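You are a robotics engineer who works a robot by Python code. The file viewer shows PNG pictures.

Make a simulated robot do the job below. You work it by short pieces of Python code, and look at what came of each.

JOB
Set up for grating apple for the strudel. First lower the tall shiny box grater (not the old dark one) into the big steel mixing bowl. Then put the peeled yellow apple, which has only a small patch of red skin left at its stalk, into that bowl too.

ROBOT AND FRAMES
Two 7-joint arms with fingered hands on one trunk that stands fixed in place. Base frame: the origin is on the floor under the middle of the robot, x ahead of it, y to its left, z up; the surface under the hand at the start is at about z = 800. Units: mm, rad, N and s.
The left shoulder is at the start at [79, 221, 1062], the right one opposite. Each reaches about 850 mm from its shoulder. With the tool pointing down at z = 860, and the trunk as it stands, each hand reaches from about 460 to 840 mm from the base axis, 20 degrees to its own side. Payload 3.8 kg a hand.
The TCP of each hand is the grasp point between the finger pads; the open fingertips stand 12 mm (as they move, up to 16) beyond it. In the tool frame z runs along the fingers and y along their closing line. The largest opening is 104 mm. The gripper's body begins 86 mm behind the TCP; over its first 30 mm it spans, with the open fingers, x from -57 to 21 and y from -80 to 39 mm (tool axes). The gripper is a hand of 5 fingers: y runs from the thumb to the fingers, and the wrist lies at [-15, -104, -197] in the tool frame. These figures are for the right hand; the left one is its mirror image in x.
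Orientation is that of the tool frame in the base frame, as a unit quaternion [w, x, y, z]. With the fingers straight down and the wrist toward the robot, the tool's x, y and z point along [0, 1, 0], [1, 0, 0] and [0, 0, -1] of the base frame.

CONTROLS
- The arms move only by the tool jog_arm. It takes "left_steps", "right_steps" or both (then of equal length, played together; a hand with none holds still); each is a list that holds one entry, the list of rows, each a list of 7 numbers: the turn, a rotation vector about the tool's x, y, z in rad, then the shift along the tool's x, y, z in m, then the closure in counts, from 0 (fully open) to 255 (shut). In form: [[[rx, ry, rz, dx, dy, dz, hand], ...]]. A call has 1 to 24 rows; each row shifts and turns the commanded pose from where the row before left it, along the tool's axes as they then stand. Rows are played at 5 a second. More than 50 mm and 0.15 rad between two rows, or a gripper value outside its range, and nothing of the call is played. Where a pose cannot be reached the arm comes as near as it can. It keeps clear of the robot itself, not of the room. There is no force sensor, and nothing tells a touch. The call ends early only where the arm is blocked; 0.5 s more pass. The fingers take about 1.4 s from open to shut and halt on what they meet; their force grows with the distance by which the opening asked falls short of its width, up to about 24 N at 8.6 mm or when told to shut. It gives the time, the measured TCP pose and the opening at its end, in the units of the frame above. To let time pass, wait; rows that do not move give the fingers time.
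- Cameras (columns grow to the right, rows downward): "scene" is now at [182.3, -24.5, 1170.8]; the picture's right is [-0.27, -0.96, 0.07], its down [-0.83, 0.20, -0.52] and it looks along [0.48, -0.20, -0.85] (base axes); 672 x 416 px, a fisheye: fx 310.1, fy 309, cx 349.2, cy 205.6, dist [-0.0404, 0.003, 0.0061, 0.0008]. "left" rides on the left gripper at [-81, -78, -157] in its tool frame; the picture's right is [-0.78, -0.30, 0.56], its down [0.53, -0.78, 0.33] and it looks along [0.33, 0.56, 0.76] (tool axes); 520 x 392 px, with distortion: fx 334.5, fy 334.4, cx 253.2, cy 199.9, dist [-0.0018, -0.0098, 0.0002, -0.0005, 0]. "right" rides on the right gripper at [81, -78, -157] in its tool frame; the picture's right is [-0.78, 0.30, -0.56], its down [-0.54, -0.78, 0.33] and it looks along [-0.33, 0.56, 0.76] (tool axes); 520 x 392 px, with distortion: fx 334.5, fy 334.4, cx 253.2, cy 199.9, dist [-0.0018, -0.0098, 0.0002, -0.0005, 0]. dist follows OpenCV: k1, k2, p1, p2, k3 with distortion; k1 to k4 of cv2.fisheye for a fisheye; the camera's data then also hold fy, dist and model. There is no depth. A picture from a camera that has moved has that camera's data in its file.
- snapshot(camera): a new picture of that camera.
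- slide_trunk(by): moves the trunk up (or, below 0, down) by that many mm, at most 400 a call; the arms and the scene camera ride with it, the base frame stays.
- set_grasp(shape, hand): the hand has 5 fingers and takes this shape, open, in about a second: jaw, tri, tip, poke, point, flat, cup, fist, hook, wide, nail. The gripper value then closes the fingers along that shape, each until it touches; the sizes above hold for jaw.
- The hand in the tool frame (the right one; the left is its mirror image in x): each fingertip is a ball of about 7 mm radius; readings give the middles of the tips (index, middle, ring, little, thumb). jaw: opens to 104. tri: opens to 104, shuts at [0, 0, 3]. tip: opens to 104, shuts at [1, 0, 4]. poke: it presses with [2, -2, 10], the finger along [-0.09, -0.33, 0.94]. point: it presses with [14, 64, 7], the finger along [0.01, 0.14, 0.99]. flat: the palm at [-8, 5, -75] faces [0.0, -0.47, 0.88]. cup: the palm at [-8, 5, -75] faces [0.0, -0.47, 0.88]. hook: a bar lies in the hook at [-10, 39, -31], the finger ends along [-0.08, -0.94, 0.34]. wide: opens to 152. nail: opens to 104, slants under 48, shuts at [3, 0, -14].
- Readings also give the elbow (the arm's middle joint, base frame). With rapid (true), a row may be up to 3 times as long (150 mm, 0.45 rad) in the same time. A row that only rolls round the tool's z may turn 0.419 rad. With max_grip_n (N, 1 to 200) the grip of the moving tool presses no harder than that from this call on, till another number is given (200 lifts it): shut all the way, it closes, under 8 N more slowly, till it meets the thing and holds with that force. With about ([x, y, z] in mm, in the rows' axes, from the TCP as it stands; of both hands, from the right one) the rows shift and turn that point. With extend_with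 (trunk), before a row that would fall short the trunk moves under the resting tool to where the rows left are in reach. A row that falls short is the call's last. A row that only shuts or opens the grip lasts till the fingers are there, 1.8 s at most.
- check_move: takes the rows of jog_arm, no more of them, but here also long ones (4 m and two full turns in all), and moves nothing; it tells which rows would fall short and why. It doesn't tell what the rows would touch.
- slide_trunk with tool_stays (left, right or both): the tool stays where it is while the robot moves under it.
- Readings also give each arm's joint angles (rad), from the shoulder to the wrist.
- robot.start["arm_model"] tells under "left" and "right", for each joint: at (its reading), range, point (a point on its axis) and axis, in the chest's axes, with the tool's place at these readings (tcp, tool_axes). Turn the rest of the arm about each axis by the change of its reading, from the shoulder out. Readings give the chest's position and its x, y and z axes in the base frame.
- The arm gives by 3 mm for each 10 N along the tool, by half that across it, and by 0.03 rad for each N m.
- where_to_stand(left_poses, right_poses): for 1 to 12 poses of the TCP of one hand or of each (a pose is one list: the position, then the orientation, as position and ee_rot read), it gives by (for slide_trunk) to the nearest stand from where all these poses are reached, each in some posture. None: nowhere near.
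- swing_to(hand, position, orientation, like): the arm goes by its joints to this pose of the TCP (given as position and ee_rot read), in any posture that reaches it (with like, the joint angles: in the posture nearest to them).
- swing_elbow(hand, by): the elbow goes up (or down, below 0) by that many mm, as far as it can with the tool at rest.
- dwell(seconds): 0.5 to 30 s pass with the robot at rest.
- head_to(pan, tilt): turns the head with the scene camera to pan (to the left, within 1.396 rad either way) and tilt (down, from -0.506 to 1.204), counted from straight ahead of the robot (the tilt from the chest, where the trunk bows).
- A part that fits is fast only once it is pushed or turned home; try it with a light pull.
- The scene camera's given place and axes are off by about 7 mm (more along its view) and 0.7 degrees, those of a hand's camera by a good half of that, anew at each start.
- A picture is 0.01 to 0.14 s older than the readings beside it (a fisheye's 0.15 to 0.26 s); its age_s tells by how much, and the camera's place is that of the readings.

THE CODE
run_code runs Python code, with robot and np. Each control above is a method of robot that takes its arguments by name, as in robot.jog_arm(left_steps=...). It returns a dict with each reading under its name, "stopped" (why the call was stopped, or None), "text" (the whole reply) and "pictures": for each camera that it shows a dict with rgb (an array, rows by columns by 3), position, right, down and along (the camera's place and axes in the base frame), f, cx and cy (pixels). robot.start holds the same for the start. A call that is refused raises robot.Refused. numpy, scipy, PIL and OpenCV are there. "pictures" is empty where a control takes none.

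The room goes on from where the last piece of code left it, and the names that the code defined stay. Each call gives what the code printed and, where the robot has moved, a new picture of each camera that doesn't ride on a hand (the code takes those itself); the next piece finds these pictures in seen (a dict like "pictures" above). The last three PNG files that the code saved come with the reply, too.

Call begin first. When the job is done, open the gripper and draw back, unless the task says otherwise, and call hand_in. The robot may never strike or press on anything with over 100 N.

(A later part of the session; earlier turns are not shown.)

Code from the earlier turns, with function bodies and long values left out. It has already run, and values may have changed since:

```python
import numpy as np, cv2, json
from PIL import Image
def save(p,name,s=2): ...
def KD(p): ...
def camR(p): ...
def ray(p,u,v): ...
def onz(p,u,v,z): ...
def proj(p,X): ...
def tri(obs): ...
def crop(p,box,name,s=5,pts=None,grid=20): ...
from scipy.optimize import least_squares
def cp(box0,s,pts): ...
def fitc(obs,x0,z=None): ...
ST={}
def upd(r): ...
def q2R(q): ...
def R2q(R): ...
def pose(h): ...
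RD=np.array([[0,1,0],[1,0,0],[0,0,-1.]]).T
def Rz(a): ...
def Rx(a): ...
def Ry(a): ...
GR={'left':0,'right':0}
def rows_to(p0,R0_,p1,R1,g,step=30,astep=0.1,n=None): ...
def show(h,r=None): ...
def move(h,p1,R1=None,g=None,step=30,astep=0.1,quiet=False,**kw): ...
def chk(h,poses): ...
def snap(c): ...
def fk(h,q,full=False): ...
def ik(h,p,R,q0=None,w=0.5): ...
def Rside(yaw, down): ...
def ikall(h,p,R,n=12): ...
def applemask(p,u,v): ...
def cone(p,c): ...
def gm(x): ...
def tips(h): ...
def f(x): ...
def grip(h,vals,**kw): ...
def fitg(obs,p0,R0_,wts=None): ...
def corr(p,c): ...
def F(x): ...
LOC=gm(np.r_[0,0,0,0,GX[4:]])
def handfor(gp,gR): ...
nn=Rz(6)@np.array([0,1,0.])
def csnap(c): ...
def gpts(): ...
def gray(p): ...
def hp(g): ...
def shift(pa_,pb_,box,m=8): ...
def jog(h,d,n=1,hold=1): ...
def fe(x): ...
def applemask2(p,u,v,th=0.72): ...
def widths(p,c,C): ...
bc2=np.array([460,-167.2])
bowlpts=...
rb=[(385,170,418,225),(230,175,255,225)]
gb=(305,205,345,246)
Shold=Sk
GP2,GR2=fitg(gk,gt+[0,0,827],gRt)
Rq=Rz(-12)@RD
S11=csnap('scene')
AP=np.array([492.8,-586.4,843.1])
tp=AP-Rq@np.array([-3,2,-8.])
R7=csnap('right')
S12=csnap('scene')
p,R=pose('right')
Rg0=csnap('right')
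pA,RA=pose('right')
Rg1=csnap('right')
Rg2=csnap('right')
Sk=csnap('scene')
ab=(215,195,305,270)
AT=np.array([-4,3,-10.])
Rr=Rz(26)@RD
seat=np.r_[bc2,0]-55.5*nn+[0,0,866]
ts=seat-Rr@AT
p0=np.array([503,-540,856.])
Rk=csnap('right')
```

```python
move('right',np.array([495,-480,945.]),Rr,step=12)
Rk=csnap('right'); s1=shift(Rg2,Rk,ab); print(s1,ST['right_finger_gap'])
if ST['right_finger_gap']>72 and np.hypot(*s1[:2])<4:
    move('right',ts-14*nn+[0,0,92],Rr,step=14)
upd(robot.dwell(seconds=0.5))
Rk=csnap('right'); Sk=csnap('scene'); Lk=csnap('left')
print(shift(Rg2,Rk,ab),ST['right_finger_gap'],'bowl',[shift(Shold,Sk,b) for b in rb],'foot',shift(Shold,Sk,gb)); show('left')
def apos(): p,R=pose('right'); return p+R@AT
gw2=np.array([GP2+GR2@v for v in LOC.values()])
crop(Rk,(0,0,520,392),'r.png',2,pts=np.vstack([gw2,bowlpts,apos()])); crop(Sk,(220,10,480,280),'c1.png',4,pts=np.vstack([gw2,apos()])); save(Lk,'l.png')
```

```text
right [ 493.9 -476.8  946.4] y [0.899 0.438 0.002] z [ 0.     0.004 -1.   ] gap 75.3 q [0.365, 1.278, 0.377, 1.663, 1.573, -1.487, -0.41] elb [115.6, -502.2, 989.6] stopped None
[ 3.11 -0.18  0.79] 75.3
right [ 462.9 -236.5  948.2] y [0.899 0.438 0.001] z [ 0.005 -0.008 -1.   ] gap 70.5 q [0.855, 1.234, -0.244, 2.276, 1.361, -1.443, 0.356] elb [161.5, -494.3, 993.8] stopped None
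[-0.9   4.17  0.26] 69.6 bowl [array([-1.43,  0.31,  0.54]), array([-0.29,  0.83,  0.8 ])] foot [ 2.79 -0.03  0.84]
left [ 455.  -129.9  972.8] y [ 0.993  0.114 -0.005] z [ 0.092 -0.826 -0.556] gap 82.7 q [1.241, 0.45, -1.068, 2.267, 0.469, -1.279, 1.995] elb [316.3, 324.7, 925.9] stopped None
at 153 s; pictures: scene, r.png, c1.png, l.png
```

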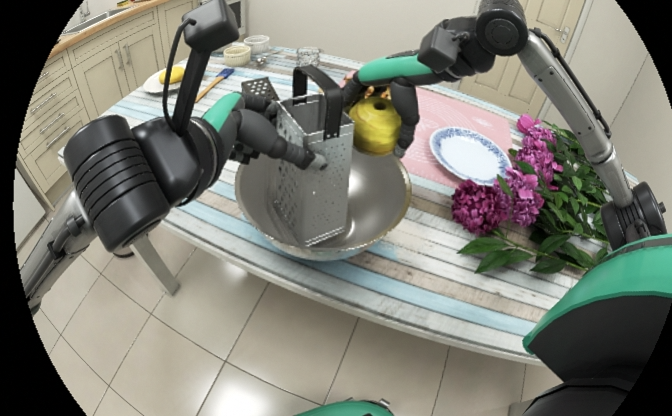

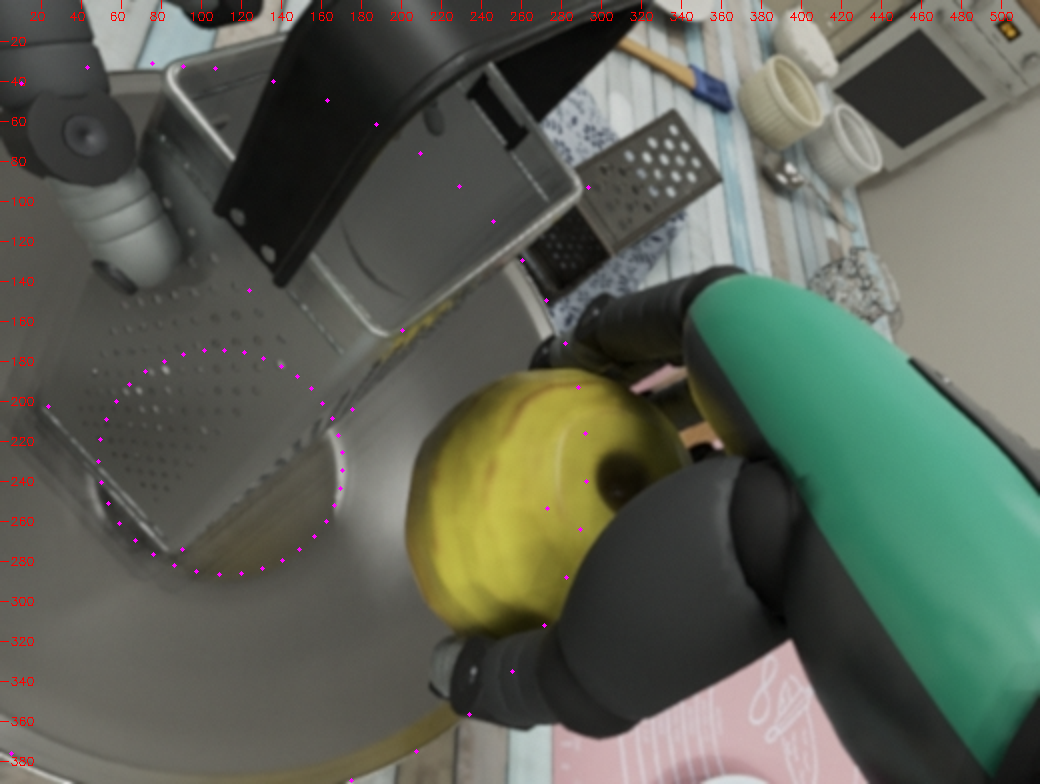

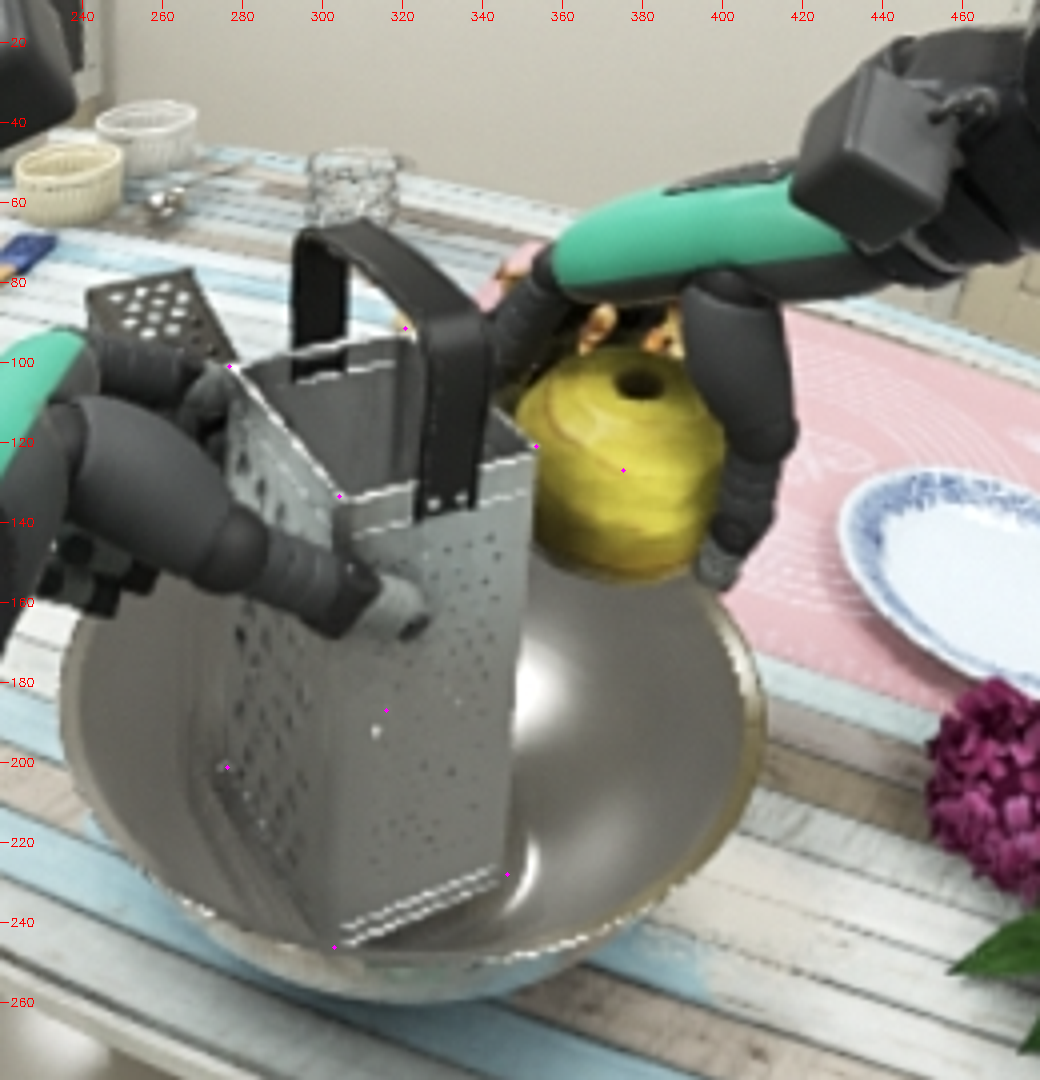

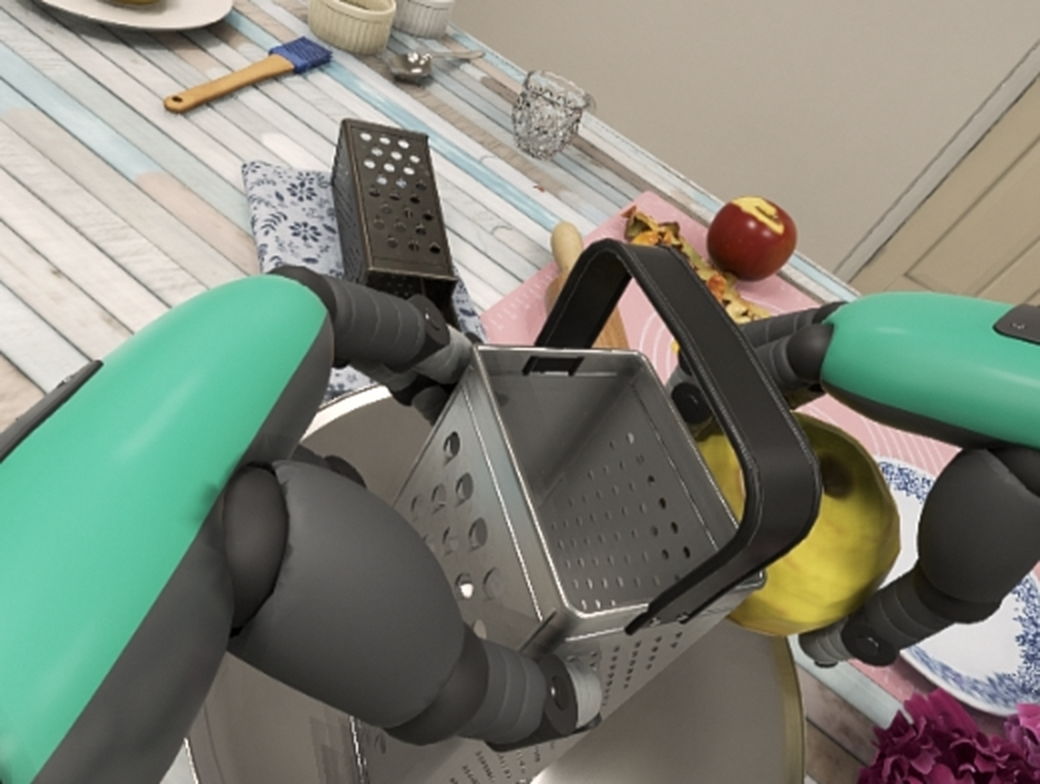

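```python
def fitsphere(obs,x0,r=None):
    def f(x):
        rr=x[3] if r is None else r
        return [np.linalg.norm(np.cross(x[:3]-p['position'],ray(p,u,v)))-rr for p,u,v in obs]
    s=least_squares(f,np.r_[x0,39.] if r is None else x0); return s.x.round(1),s.fun.round(1)
so=[(Rk,u/2,v/2) for u,v in [(405,520),(420,440),(470,388),(550,367),(620,388),(685,450),(425,595),(460,632)]]
so+=[(Sk,u,v) for u,v in cp((220,10),4,[(520,400),(570,358),(620,346),(680,368),(722,440),(695,560),(640,582),(580,572),(540,540)])]
so+=[(Lk,u/2,v/2) for u,v in [(730,622),(780,636),(850,615),(895,550),(893,490),(850,432),(800,410)]]
c,res=fitsphere(so,apos()); print(c,res)
p,R=pose('right'); AT=R.T@(c[:3]-p); print('AT',AT.round(1),ST['right_fingertips'])
gk=[(Sk,k,*uv) for k,uv in zip(['tnl','tnr','tfl','tfr','bnl','bnr'],cp((220,10),4,[(338,500),(538,452),(230,364),(408,332),(338,950),(506,878)]))]
gk+=[(Rk,k,u/2,v/2) for k,u,v in [('tnl',160,68),('tnr',385,343),('tfr',586,188),('bnl',30,400),('bnr',176,560)]]
GP2,GR2=fitg(gk,GP2,GR2)
def rel(P): # long, lateral, z about the bowl's centre
    P=np.atleast_2d(P); d=P-np.r_[bc2,0]; return np.c_[d@Rz(6.4)[:,:2],P[:,2]].round(1)
print('grater',rel(GP2),'face',rel(GP2+GR2@[0,-33.8,42]),'apple',rel(c[:3]))
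print(rel(tips('right')))
rim=[(Rk,u/2,v/2) for u,v in [(460,722),(400,755),(330,778),(520,265),(552,325),(60,70),(130,68)]]+[(Sk,u,v) for u,v in cp((220,10),4,[(58,700),(100,840),(250,935),(450,968),(650,920),(745,815),(768,710),(730,605)])]
print(fitc(rim,[460,-167,120],900))
```

```text
[ 464.3 -237.1  962.7   38.5] [-0.4 -0.1 -0.8 -1.7 -2.1 -0.1  1.1  1.   1.3  0.5  0.4 -2.  -6.   0.3
  0.7  0.2 -1.   0.2  0.6  0.1  0.7  2.   2.7  2.5]
AT [ -1.5   1.3 -14.8] [[6.3, 43.9, 4.1], [-9.9, 45.3, 4.5], [-27.7, 41.4, 0.2], [-42.7, 39.8, -12.4], [-1.1, -39.7, 3.5]]
grater base [ 457.2 -147.9  823.5] rpy [0.6 0.1 6.7] res [ 2.4  0.5  2.2  0.1  1.3  1.   1.2 -0.3 -0.7  1.1  0.9  0.9 -0.3 -1.
  1.1 -1.6 -1.5  0.7  2.5  3.3 -2.1 -4.1]
grater [[-6.000e-01  1.950e+01  8.235e+02]] face [[-4.000e-01 -1.480e+01  8.651e+02]] apple [[ -3.5 -69.9 962.7]]
[[ 34.  -48.4 943.9]
 [ 40.8 -63.2 943.6]
 [ 43.1 -81.3 948. ]
 [ 46.5 -95.8 960.7]
 [-42.2 -83.4 944.3]]
(array([ 457.5, -166. ,  119.5]), array([ 1.6, -0.3, -1.8,  0. ,  0.2, -0.3, -2.3,  0.2,  2.6, -0.3, -0.3,
        1.7, -1.2, -0.9,  1.1]))
at 153 s; pictures: none, as the robot has not moved
```

```python
jog('left',[0,0,1.2],n=1,hold=1)
def at(lat,z,lon=-1.5): return np.r_[bc2,0]+Rz(6.4)@np.array([lon,lat,0])+[0,0,z]-Rr@AT
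move('right',at(-58,935),Rr,step=7)
move('right',at(-57,890),Rr,step=7)
upd(robot.dwell(seconds=0.5))
Rk=csnap('right'); Sk=csnap('scene')
print('apple',rel(apos()),'bowl',[shift(Shold,Sk,b) for b in rb],'foot',shift(Shold,Sk,gb))
gw2=np.array([GP2+GR2@v for v in LOC.values()])
crop(Rk,(0,0,520,392),'r.png',2,pts=np.vstack([gw2,bowlpts,apos()])); crop(Sk,(220,10,480,280),'c1.png',4,pts=np.vstack([gw2,apos(),bowlpts[:36]]))
```

```text
right [ 464.  -222.8  919.4] y [ 0.899  0.438 -0.003] z [-0.003 -0.001 -1.   ] gap 70.2 q [0.799, 1.216, -0.286, 2.302, 1.286, -1.395, 0.386] elb [162.4, -494.7, 983.0] stopped None
right [ 463.6 -222.7  876. ] y [ 0.899  0.438 -0.003] z [-0.003 -0.001 -1.   ] gap 69.2 q [0.649, 1.26, -0.29, 2.321, 1.21, -1.262, 0.387] elb [141.1, -495.2, 984.0] stopped None
apple [[-8.000e-01 -5.650e+01  8.912e+02]] bowl [array([-1.17,  0.02,  0.58]), array([-0.21,  0.84,  0.82])] foot [ 2.76 -0.06  0.83]
at 157 s; pictures: scene, r.png, c1.png
```

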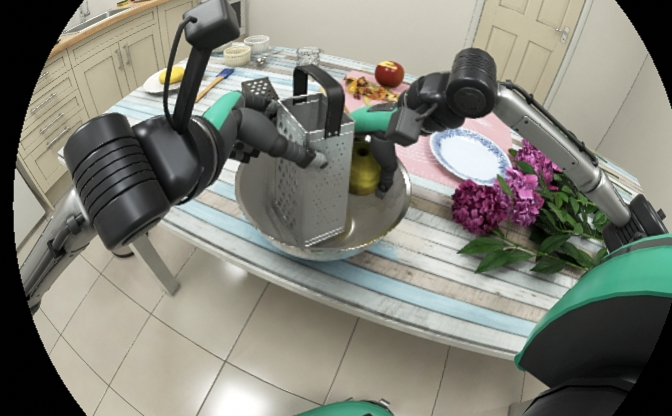

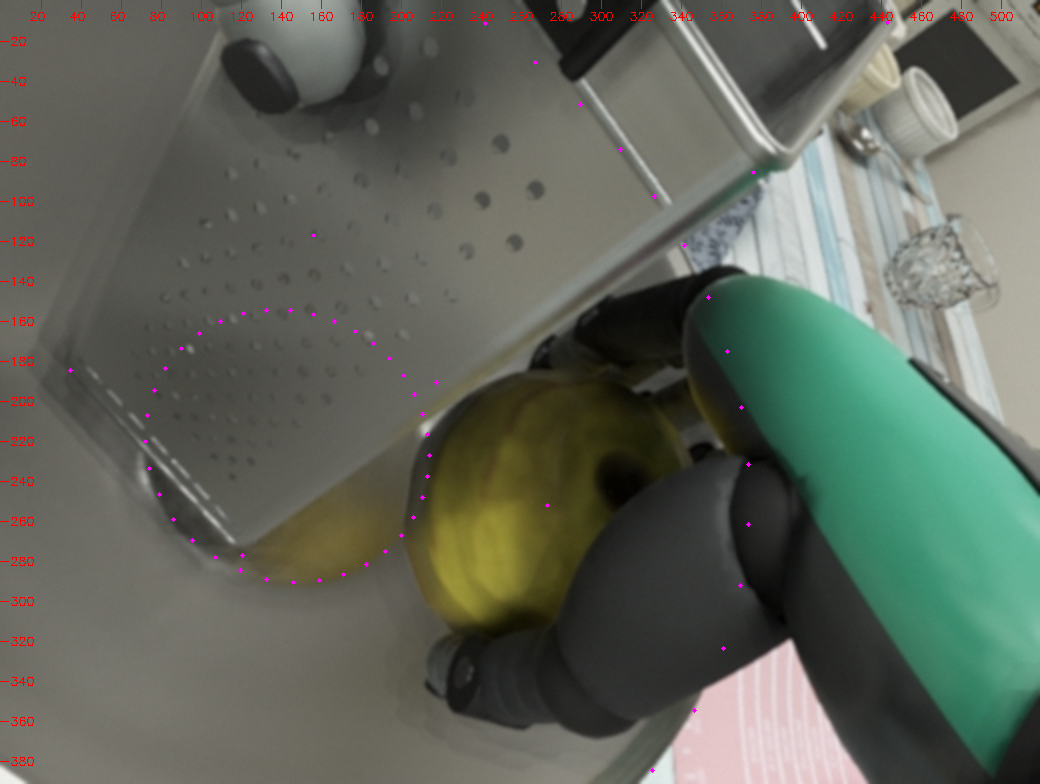

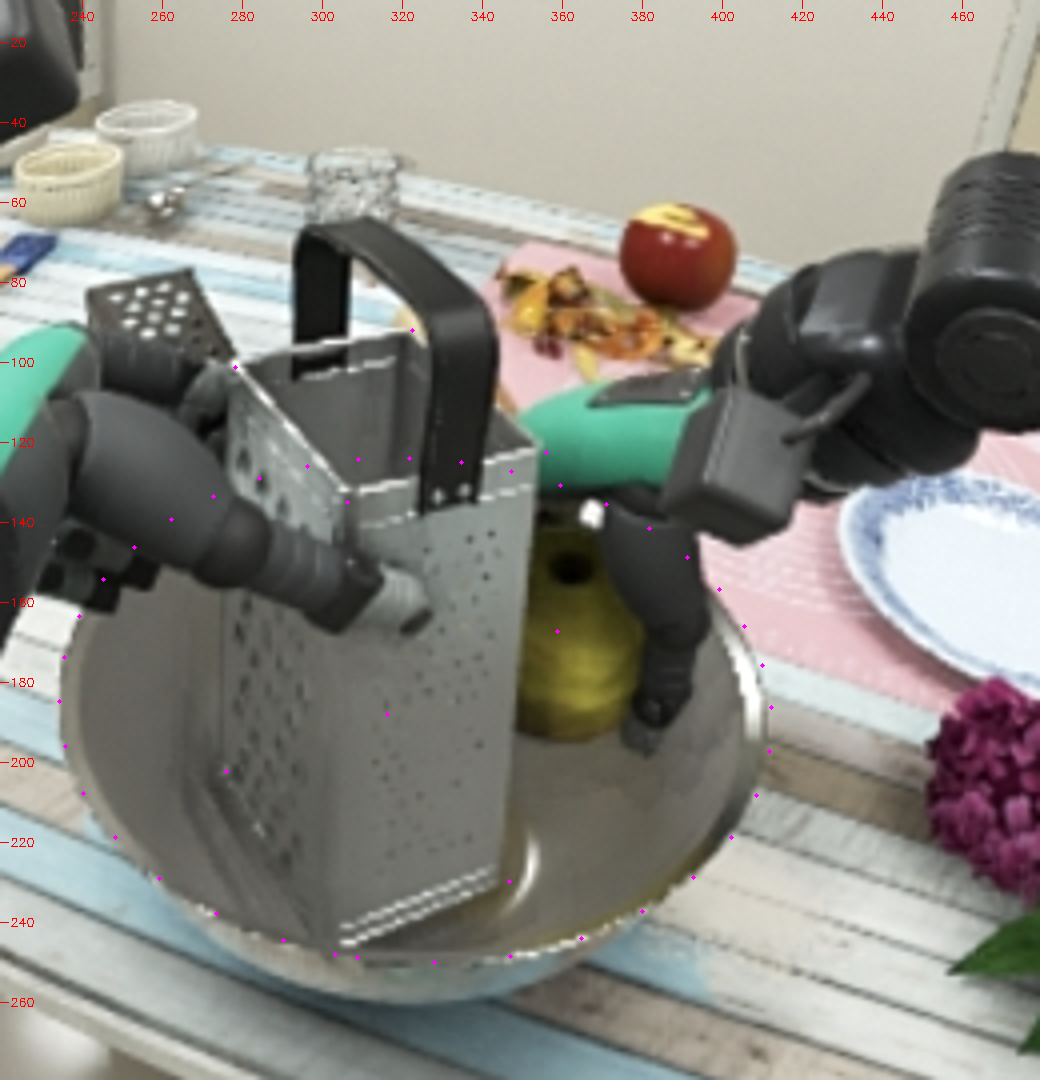

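```python
Rref=Rk; Sref=Sk
rb2=[(230,175,255,225),(375,215,415,250),(290,240,350,266)]
ab2=(225,205,300,275)
for dz in (6,4,3,3,2.5,2.5,2,2,2):
    jog('right',[0,0,-dz],n=2 if dz>3 else 1,hold=3)
    Rk=csnap('right'); Sk=csnap('scene')
    sa=shift(Rref,Rk,ab2); ss=[shift(Sref,Sk,b) for b in rb2]; sg=shift(Sref,Sk,(325,135,350,200))
    print(rel(apos())[0].tolist(),ST['right_finger_gap'],'apple',sa,'bowl',ss,'grater',sg)
    if max(np.hypot(*q[:2]) for q in ss)>0.6 or np.hypot(*sa[:2])>2.5: break
crop(Rk,(0,0,520,392),'r.png',2); crop(Sk,(220,10,480,280),'c1.png',4,pts=np.vstack([apos(),bowlpts[:36]]))
```

```text
[-1.9, -57.0, 884.7] 70.1 apple [-0.08  0.23  0.79] bowl [array([-0.02, -0.01,  0.99]), array([-0.02, -0.04,  0.99]), array([-0.17, -0.02,  0.96])] grater [-0.07  0.14  0.93]
[-2.0, -56.5, 880.4] 70.1 apple [-0.    0.39  0.79] bowl [array([-0.03, -0.01,  0.98]), array([-0.04, -0.07,  0.97]), array([-0.44, -0.08,  0.84])] grater [-0.09  0.22  0.9 ]
[-1.7, -56.5, 878.1] 70.1 apple [-0.01  0.3   0.79] bowl [array([-0.04, -0.01,  0.97]), array([-0.05, -0.09,  0.96]), array([-0.52,  0.01,  0.88])] grater [-0.11  0.24  0.88]
[-1.3, -56.0, 876.2] 69.6 apple [-1.15  0.11  0.72] bowl [array([ 0.12, -0.11,  0.9 ]), array([-0.03, -0.09,  0.96]), array([-0.39, -0.12,  0.88])] grater [-0.1   0.27  0.88]
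[-2.0, -55.8, 872.6] 69.6 apple [-3.73  1.51  0.51] bowl [array([ 0.34, -0.17,  0.83]), array([-0.07, -0.11,  0.93]), array([-1.05, -0.26,  0.8 ])] grater [-0.12  0.21  0.88]
at 162 s; pictures: scene, r.png, c1.png
```

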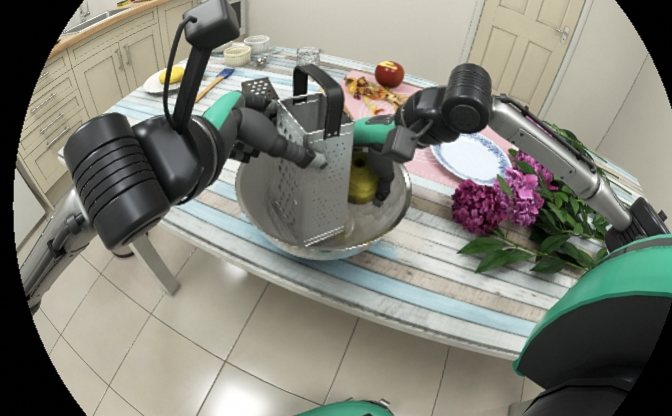

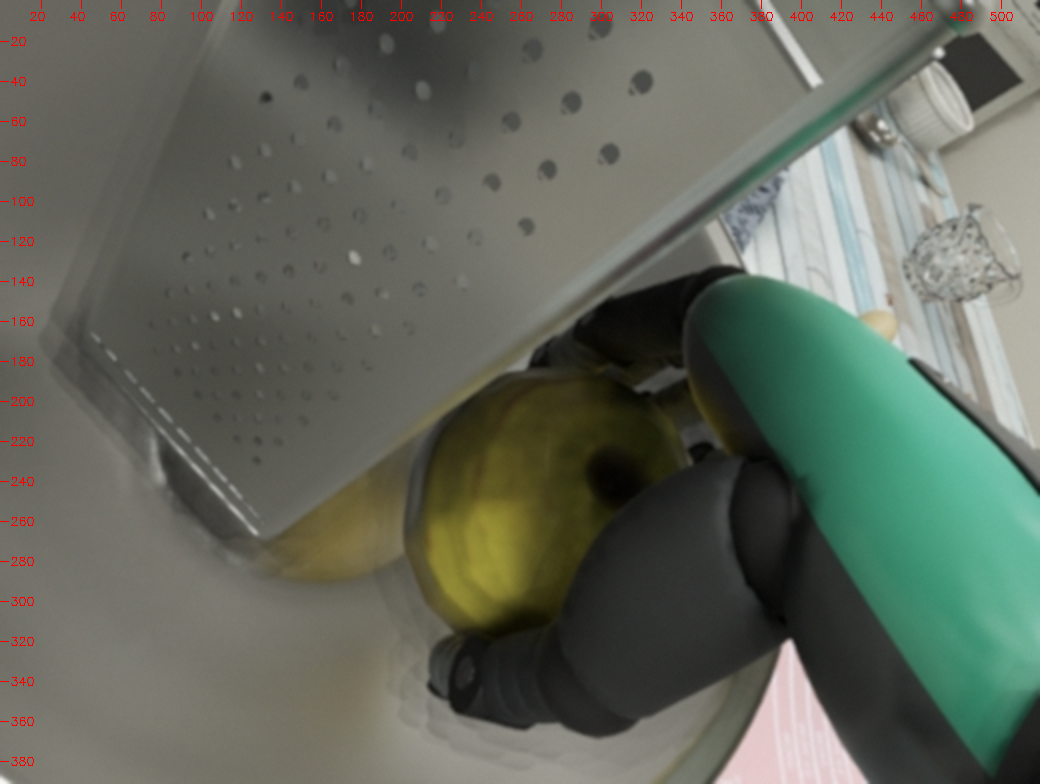

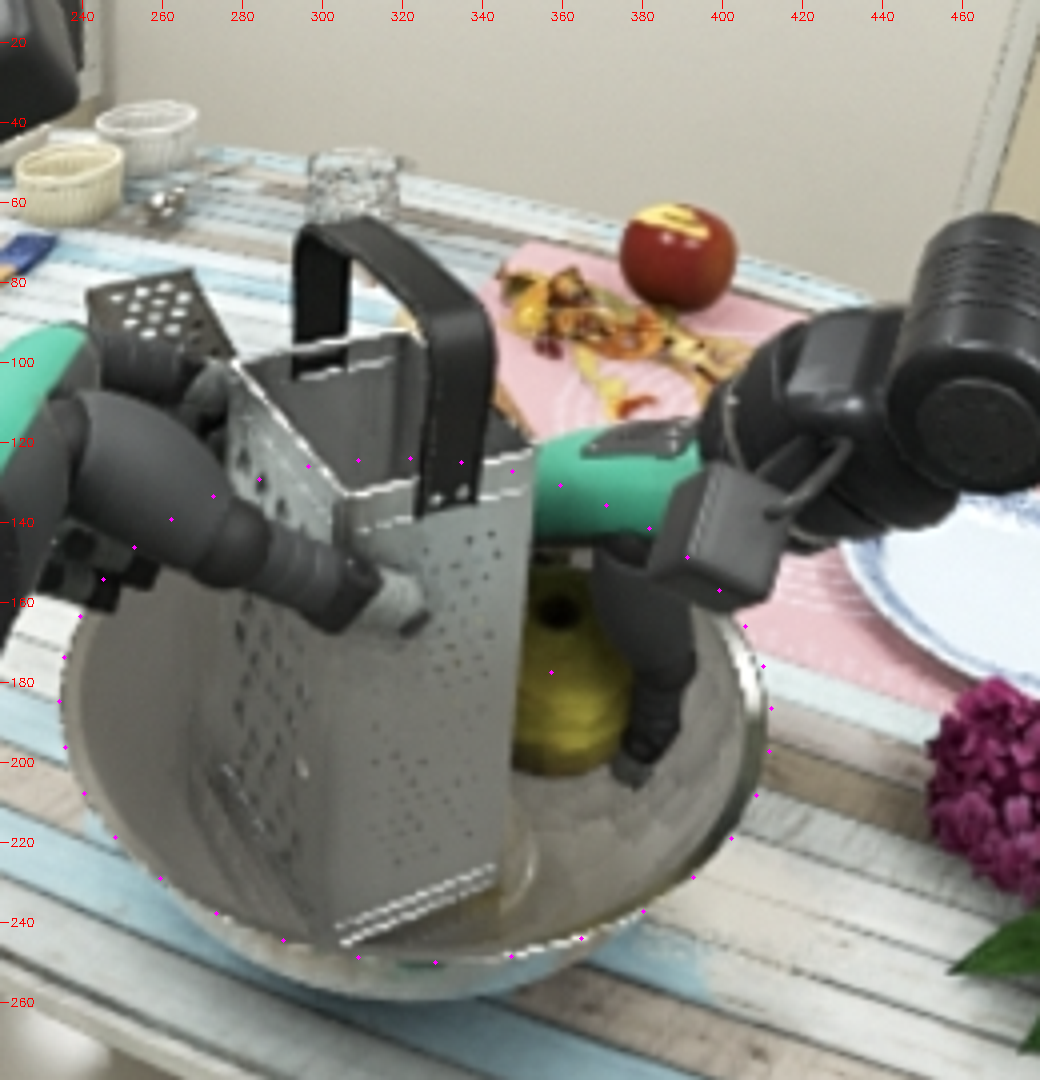

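```python
Sref=Sk; Rref=Rk
jog('right',2*nn+[0,0,-2],n=2,hold=3)
Rk=csnap('right'); Sk=csnap('scene')
print(rel(apos())[0].tolist(),'apple',shift(Rref,Rk,ab2),'bowl',[shift(Sref,Sk,b) for b in rb2],'foot',shift(Sref,Sk,gb),'top',shift(Sref,Sk,(322,75,345,140)))
Sref=Sk; Rref=Rk
grip('left',[85,75,66,60,54,48,42,36,30,30,30])
upd(robot.dwell(seconds=1.0))
Rk=csnap('right'); Sk=csnap('scene'); Lk=csnap('left')
print('apple',shift(Rref,Rk,ab2),'bowl',[shift(Sref,Sk,b) for b in rb2],'foot',shift(Sref,Sk,gb),'top',shift(Sref,Sk,(322,75,345,140),m=14))
crop(Rk,(0,0,520,392),'r.png',2); crop(Sk,(220,10,480,280),'c1.png',4,pts=np.vstack([gw2,apos(),bowlpts[:36]])); save(Lk,'l.png')
```

```text
[-2.1, -53.6, 870.0] apple [1.78 2.62 0.53] bowl [array([-0.04,  0.07,  0.98]), array([-0.31, -0.2 ,  0.91]), array([-0.23, -0.1 ,  0.86])] foot [-0.47 -0.14  0.84] top [-0.2   0.18  0.94]
left [ 456.7 -128.7  974.3] y [ 0.993  0.117 -0.003] z [ 0.095 -0.825 -0.557] gap 91.1 q [1.244, 0.449, -1.066, 2.265, 0.473, -1.281, 1.993] elb [317.7, 320.2, 926.8] stopped None
[[-7.4, 53.8, 3.9], [9.3, 52.4, 4.5], [25.1, -7.1, -55.8], [36.9, -9.5, -62.1], [0.3, -53.5, 2.7]]
apple [1.5  8.   0.54] bowl [array([-0.07, -0.03,  0.9 ]), array([-0.09, -0.06,  0.99]), array([1.82, 0.14, 0.81])] foot [ 2.57 -0.08  0.86] top [ 3.28 -0.08  0.83]
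at 167 s; pictures: scene, r.png, c1.png, l.png
```

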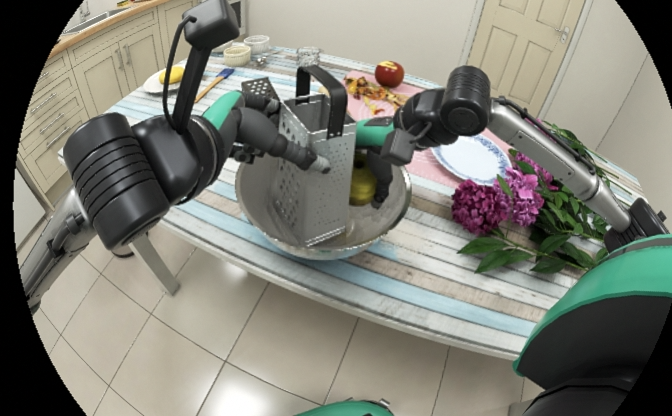

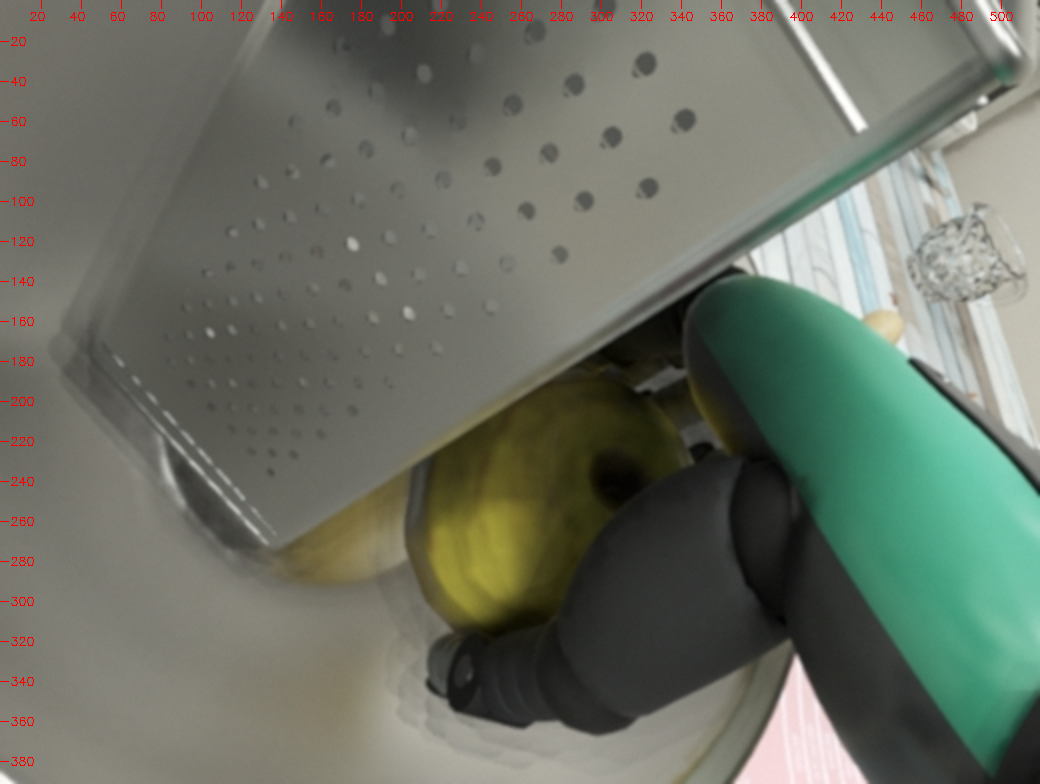

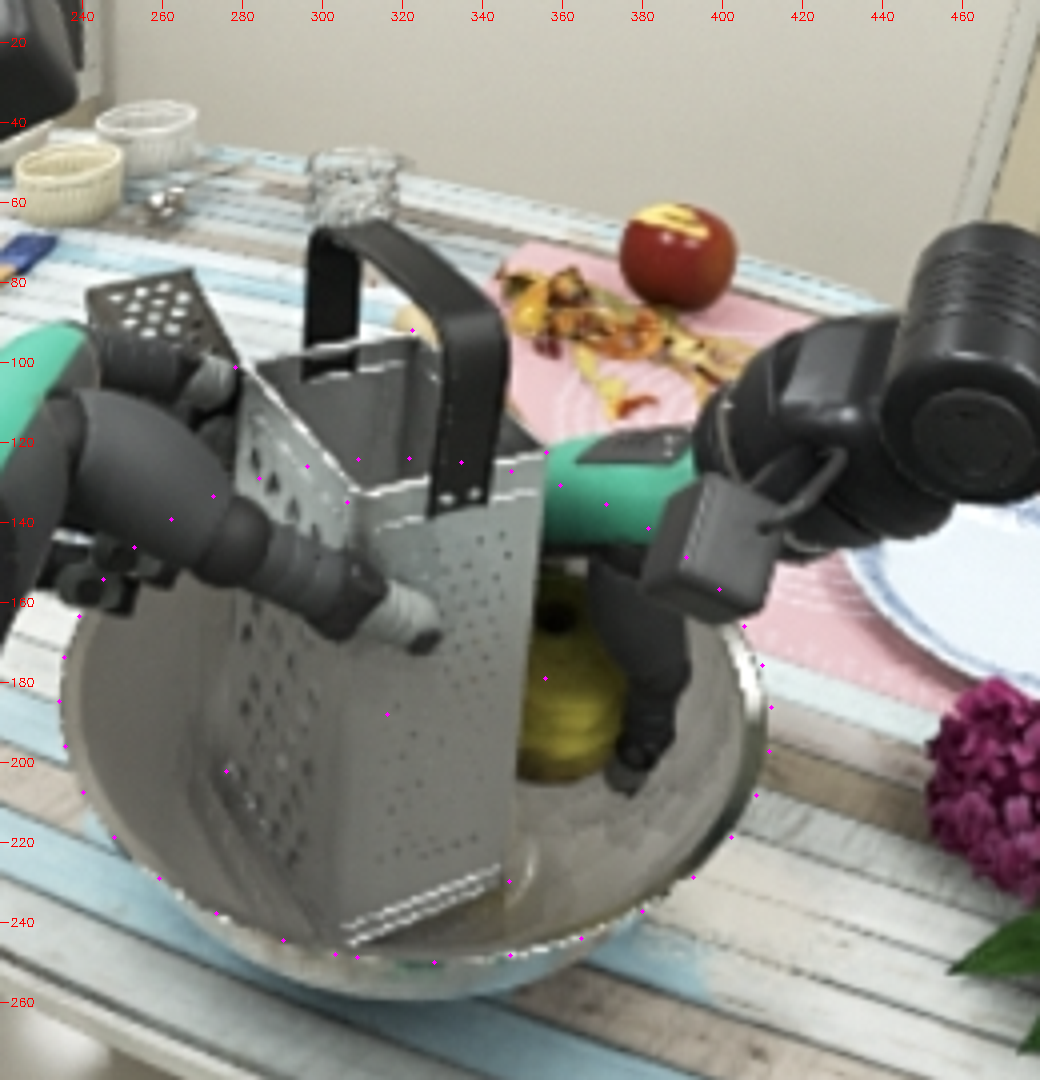

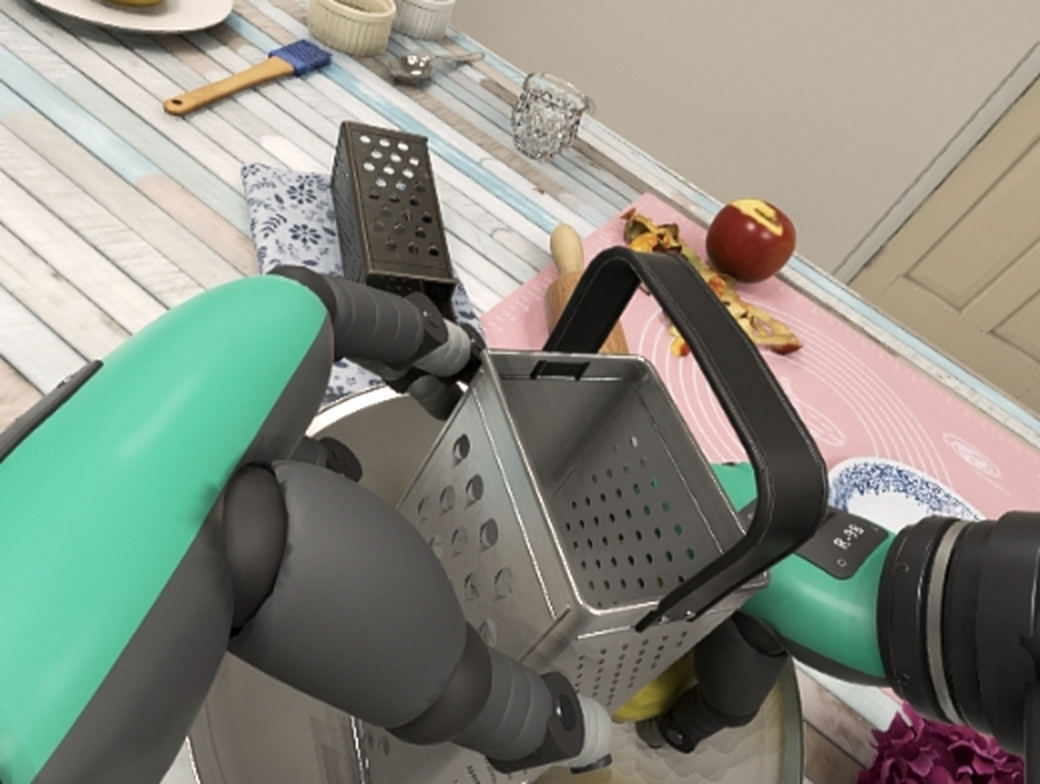

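```python
Sref=Sk
grip('left',[15,0,0])
p,R=pose('left'); move('left',p-R[:,2]*35,step=6)
upd(robot.dwell(seconds=2.5))
Sk=csnap('scene'); print('after left away: foot',shift(Sref,Sk,gb),'top',shift(Sref,Sk,(322,75,345,140),m=14))
Sref=Sk; Rref=csnap('right')
grip('right',[100,90,82,76,70,65,60,56,56,56])
upd(robot.dwell(seconds=1.0))
Rk=csnap('right'); Sk=csnap('scene')
print('apple',shift(Rref,Rk,(240,205,310,275)),'bowl',[shift(Sref,Sk,b) for b in rb2],'foot',shift(Sref,Sk,gb),'top',shift(Sref,Sk,(322,75,345,140),m=14))
crop(Rk,(0,0,520,392),'r.png',2); crop(Sk,(220,10,480,280),'c1.png',4,pts=np.vstack([gw2,apos(),bowlpts[:36]]))
```

```text
left [ 456.7 -128.8  974.4] y [ 0.993  0.117 -0.003] z [ 0.095 -0.825 -0.557] gap 104.1 q [1.244, 0.449, -1.066, 2.265, 0.473, -1.281, 1.993] elb [317.7, 320.2, 926.8] stopped None
[[-9.6, 59.3, 2.4], [9.6, 59.3, 4.4], [24.9, -7.4, -54.9], [36.9, -9.5, -62.1], [-0.4, -59.0, 2.4]]
left [453.  -99.6 994.1] y [ 0.993  0.117 -0.003] z [ 0.095 -0.825 -0.557] gap 104.1 q [1.246, 0.532, -0.983, 2.335, 0.571, -1.295, 1.963] elb [312.6, 347.3, 933.1] stopped None
after left away: foot [0.13 0.03 0.93] top [0.69 0.02 0.93]
right [ 461.6 -219.4  855. ] y [0.9   0.437 0.004] z [ 0.001  0.006 -1.   ] gap 80.7 q [0.583, 1.271, -0.3, 2.328, 1.159, -1.196, 0.398] elb [136.1, -496.5, 983.3] stopped None
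[[6.0, 47.4, 4.3], [-9.9, 48.5, 3.9], [-27.7, 47.4, 0.0], [-43.1, 45.8, -13.7], [0.2, -46.7, 3.8]]
apple [ 8.   -3.53  0.62] bowl [array([ 0.25, -0.08,  0.9 ]), array([0.38, 0.24, 0.92]), array([-0.02, -0.01,  0.93])] foot [0.04 0.02 0.91] top [ 0.24 -0.07  0.95]
at 176 s; pictures: scene, r.png, c1.png
```

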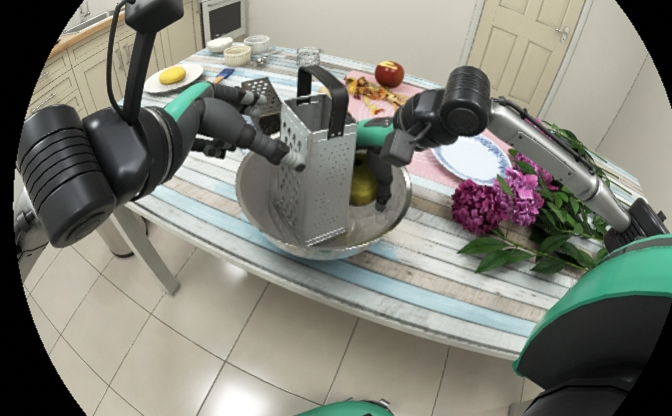

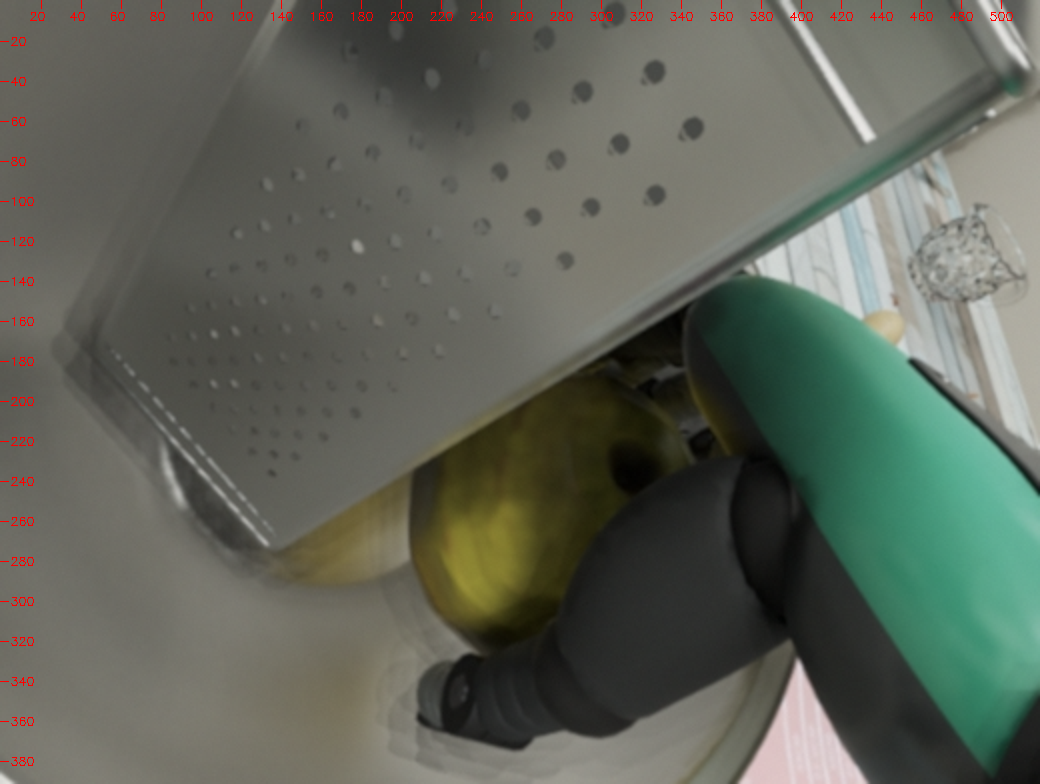

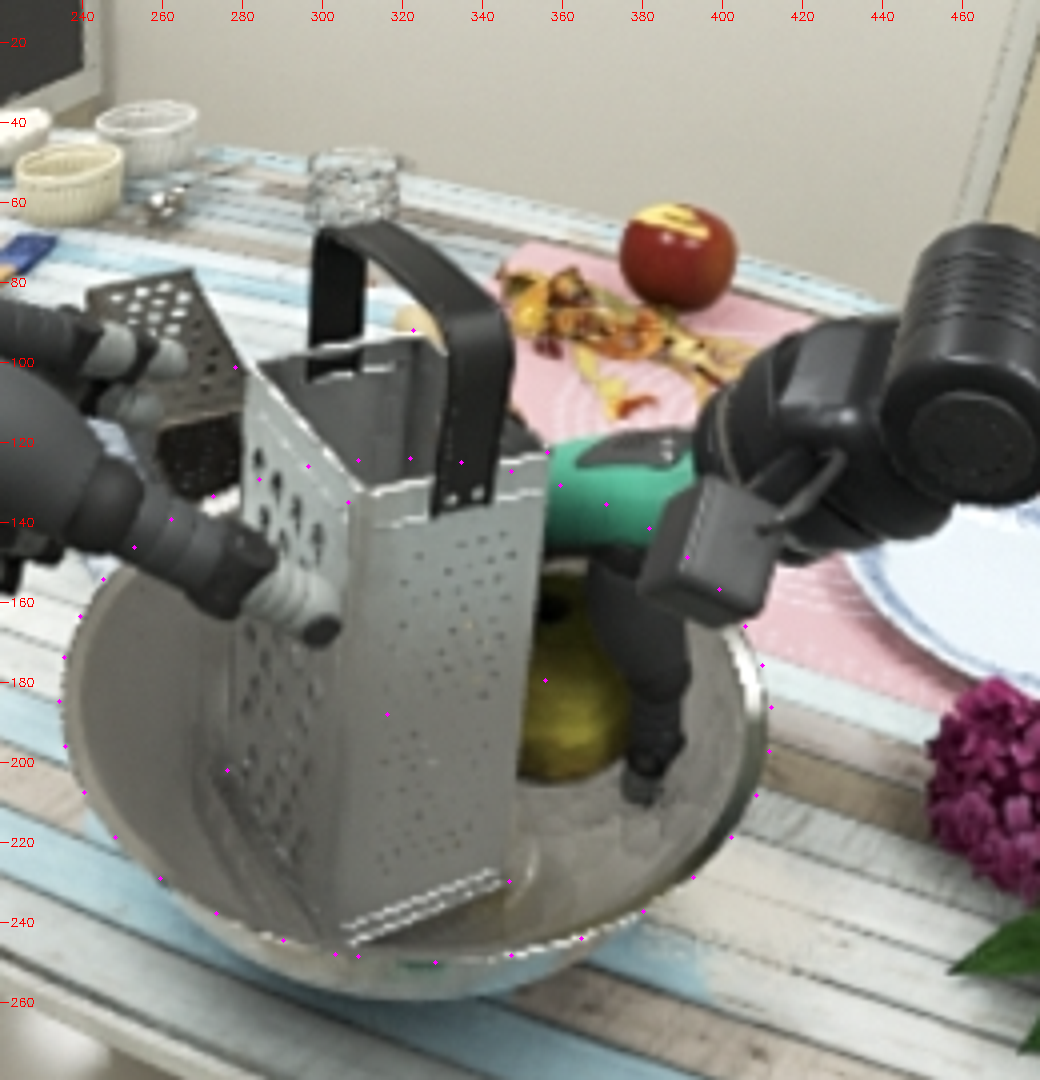

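```python
Sref=Sk
p,R=pose('right')
def path(h,steps):
    p,R=pose(h); rows=[[0,0,0,*map(float,R.T@np.array(d,float)/1000),float(g)] for d,g in steps]; GR[h]=steps[-1][1]
    r=upd(robot.jog_arm(**{h+'_steps':[rows]})); show(h,r); return r
up=np.array([0,0,1.]); ty=R[:,1]
path('right',[(1.5*up+1*ty,50),(2*up+0.5*ty,45),(3*up,41),(3*up-0.5*nn,38),(3*up-0.7*nn,35),(4*up-1*nn,32),(4*up-1*nn,30),(4*up-1*nn,28),(5*up-1*nn,28),(0*up,28),(0*up,28)])
Rk=csnap('right'); Sk=csnap('scene')
print('bowl',[shift(Sref,Sk,b) for b in rb2],'foot',shift(Sref,Sk,gb),'top',shift(Sref,Sk,(322,75,345,140),m=14))
crop(Rk,(0,0,520,392),'r.png',2); crop(Sk,(220,10,480,280),'c1.png',4)
```

```text
right [ 464.6 -225.2  885.4] y [0.9   0.437 0.005] z [ 0.003  0.005 -1.   ] gap 92.0 q [0.661, 1.265, -0.274, 2.316, 1.236, -1.269, 0.38] elb [145.8, -496.3, 987.5] stopped None
bowl [array([-0.02, -0.01,  0.98]), array([-0.  ,  0.  ,  0.97]), array([-0.22, -0.03,  0.93])] foot [-0.2  -0.03  0.9 ] top [-0.39  0.02  0.93]
at 178 s; pictures: scene, r.png, c1.png
```

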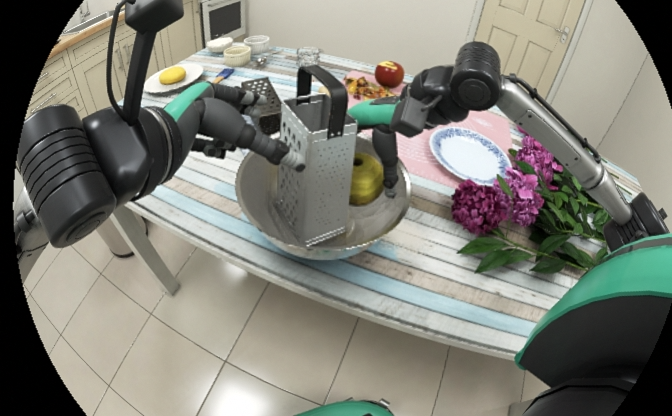

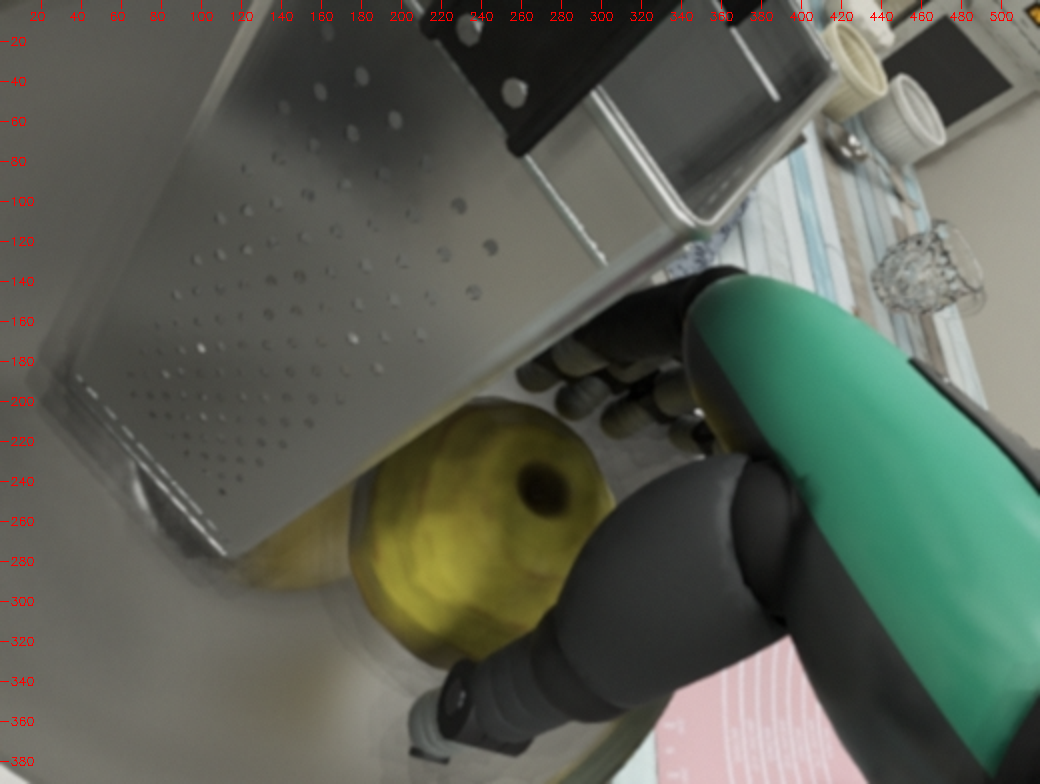

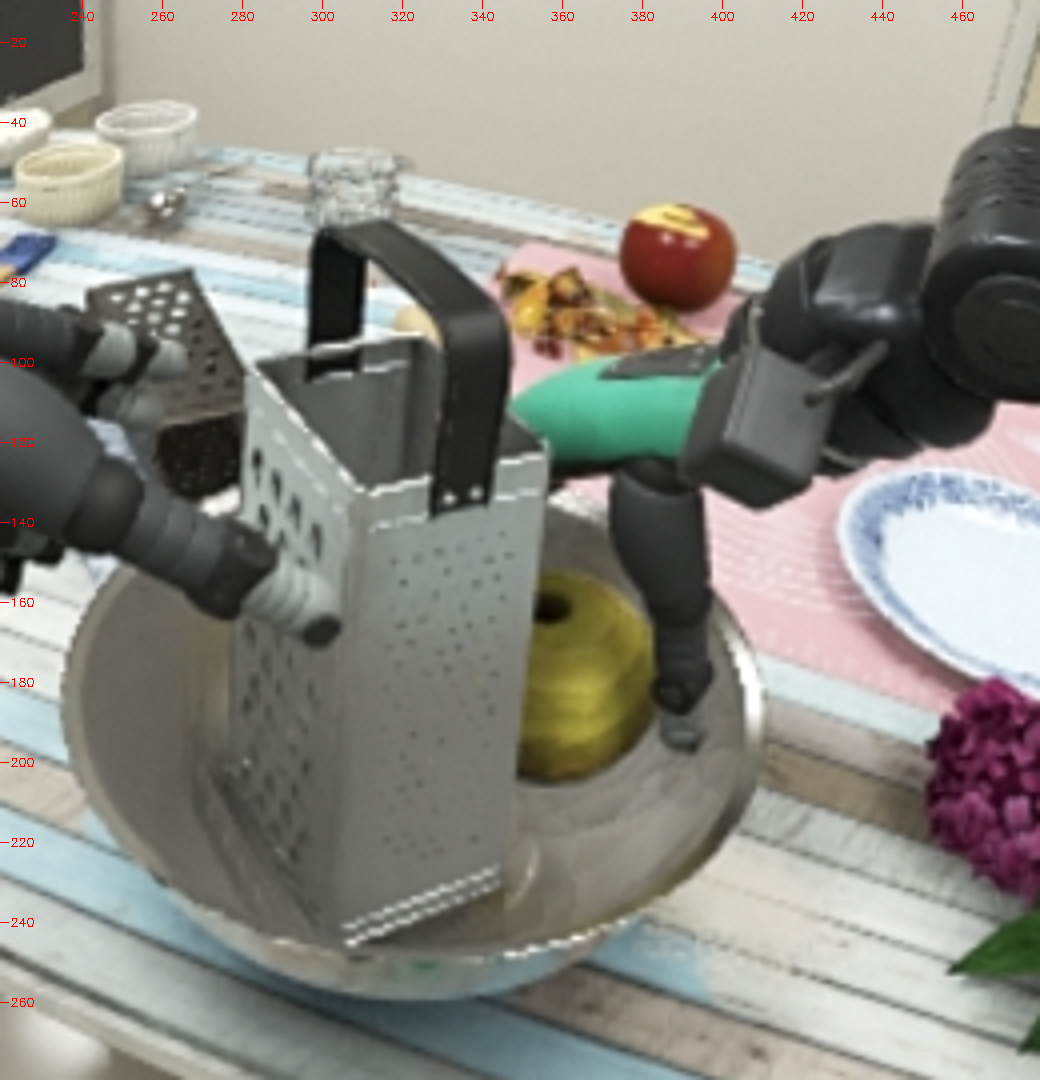

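```python
p,R=pose('right')
move('right',p+[0,0,40]-8*nn,step=7)
move('right',p+[0,0,90]-45*nn,step=12,g=0)
Rv=csnap('right')
move('right',np.array([480,-380,1060.]),step=25)
p,R=pose('left'); move('left',p-R[:,2]*110+[0,50,20],step=20)
upd(robot.dwell(seconds=1))
Sa=csnap('scene'); Ra_=csnap('right')
upd(robot.dwell(seconds=20))
Sk=csnap('scene'); Rk=csnap('right'); Lk=csnap('left')
print('creep: bowl',[shift(Sa,Sk,b) for b in rb2],'foot',shift(Sa,Sk,gb),'top',shift(Sa,Sk,(300,65,350,140)),'apple',shift(Sa,Sk,(350,148,388,208)))
save(Rk,'r.png'); save(Lk,'l.png'); crop(Sk,(220,10,480,280),'c1.png',4)
```

```text
right [ 464.  -233.2  924.8] y [0.9   0.437 0.004] z [ 0.001  0.006 -1.   ] gap 92.0 q [0.766, 1.26, -0.239, 2.292, 1.333, -1.365, 0.36] elb [150.3, -498.7, 997.7] stopped None
right [ 471.6 -268.2  978.1] y [0.9   0.437 0.004] z [ 0.001  0.006 -1.   ] gap 102.9 q [0.873, 1.283, -0.173, 2.176, 1.477, -1.463, 0.253] elb [153.7, -499.2, 1009.6] stopped None
right [ 478.5 -381.5 1059.4] y [0.899 0.438 0.003] z [-0.     0.007 -1.   ] gap 102.9 q [1.086, 1.318, -0.127, 1.82, 1.625, -1.669, -0.052] elb [156.8, -502.1, 1033.7] stopped None
left [ 441.5   39.7 1074.8] y [ 0.994  0.112 -0.002] z [ 0.092 -0.827 -0.555] gap 104.1 q [1.218, 0.997, -0.511, 2.464, 1.183, -1.208, 1.761] elb [235.5, 456.8, 986.7] stopped None
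creep: bowl [array([-0.02, -0.  ,  0.99]), array([-0.  ,  0.  ,  0.99]), array([-0.01,  0.01,  0.99])] foot [-0.01  0.01  0.99] top [-0.02  0.    1.  ] apple [-0. -0.  1.]
at 207 s; pictures: scene, r.png, l.png, c1.png
```

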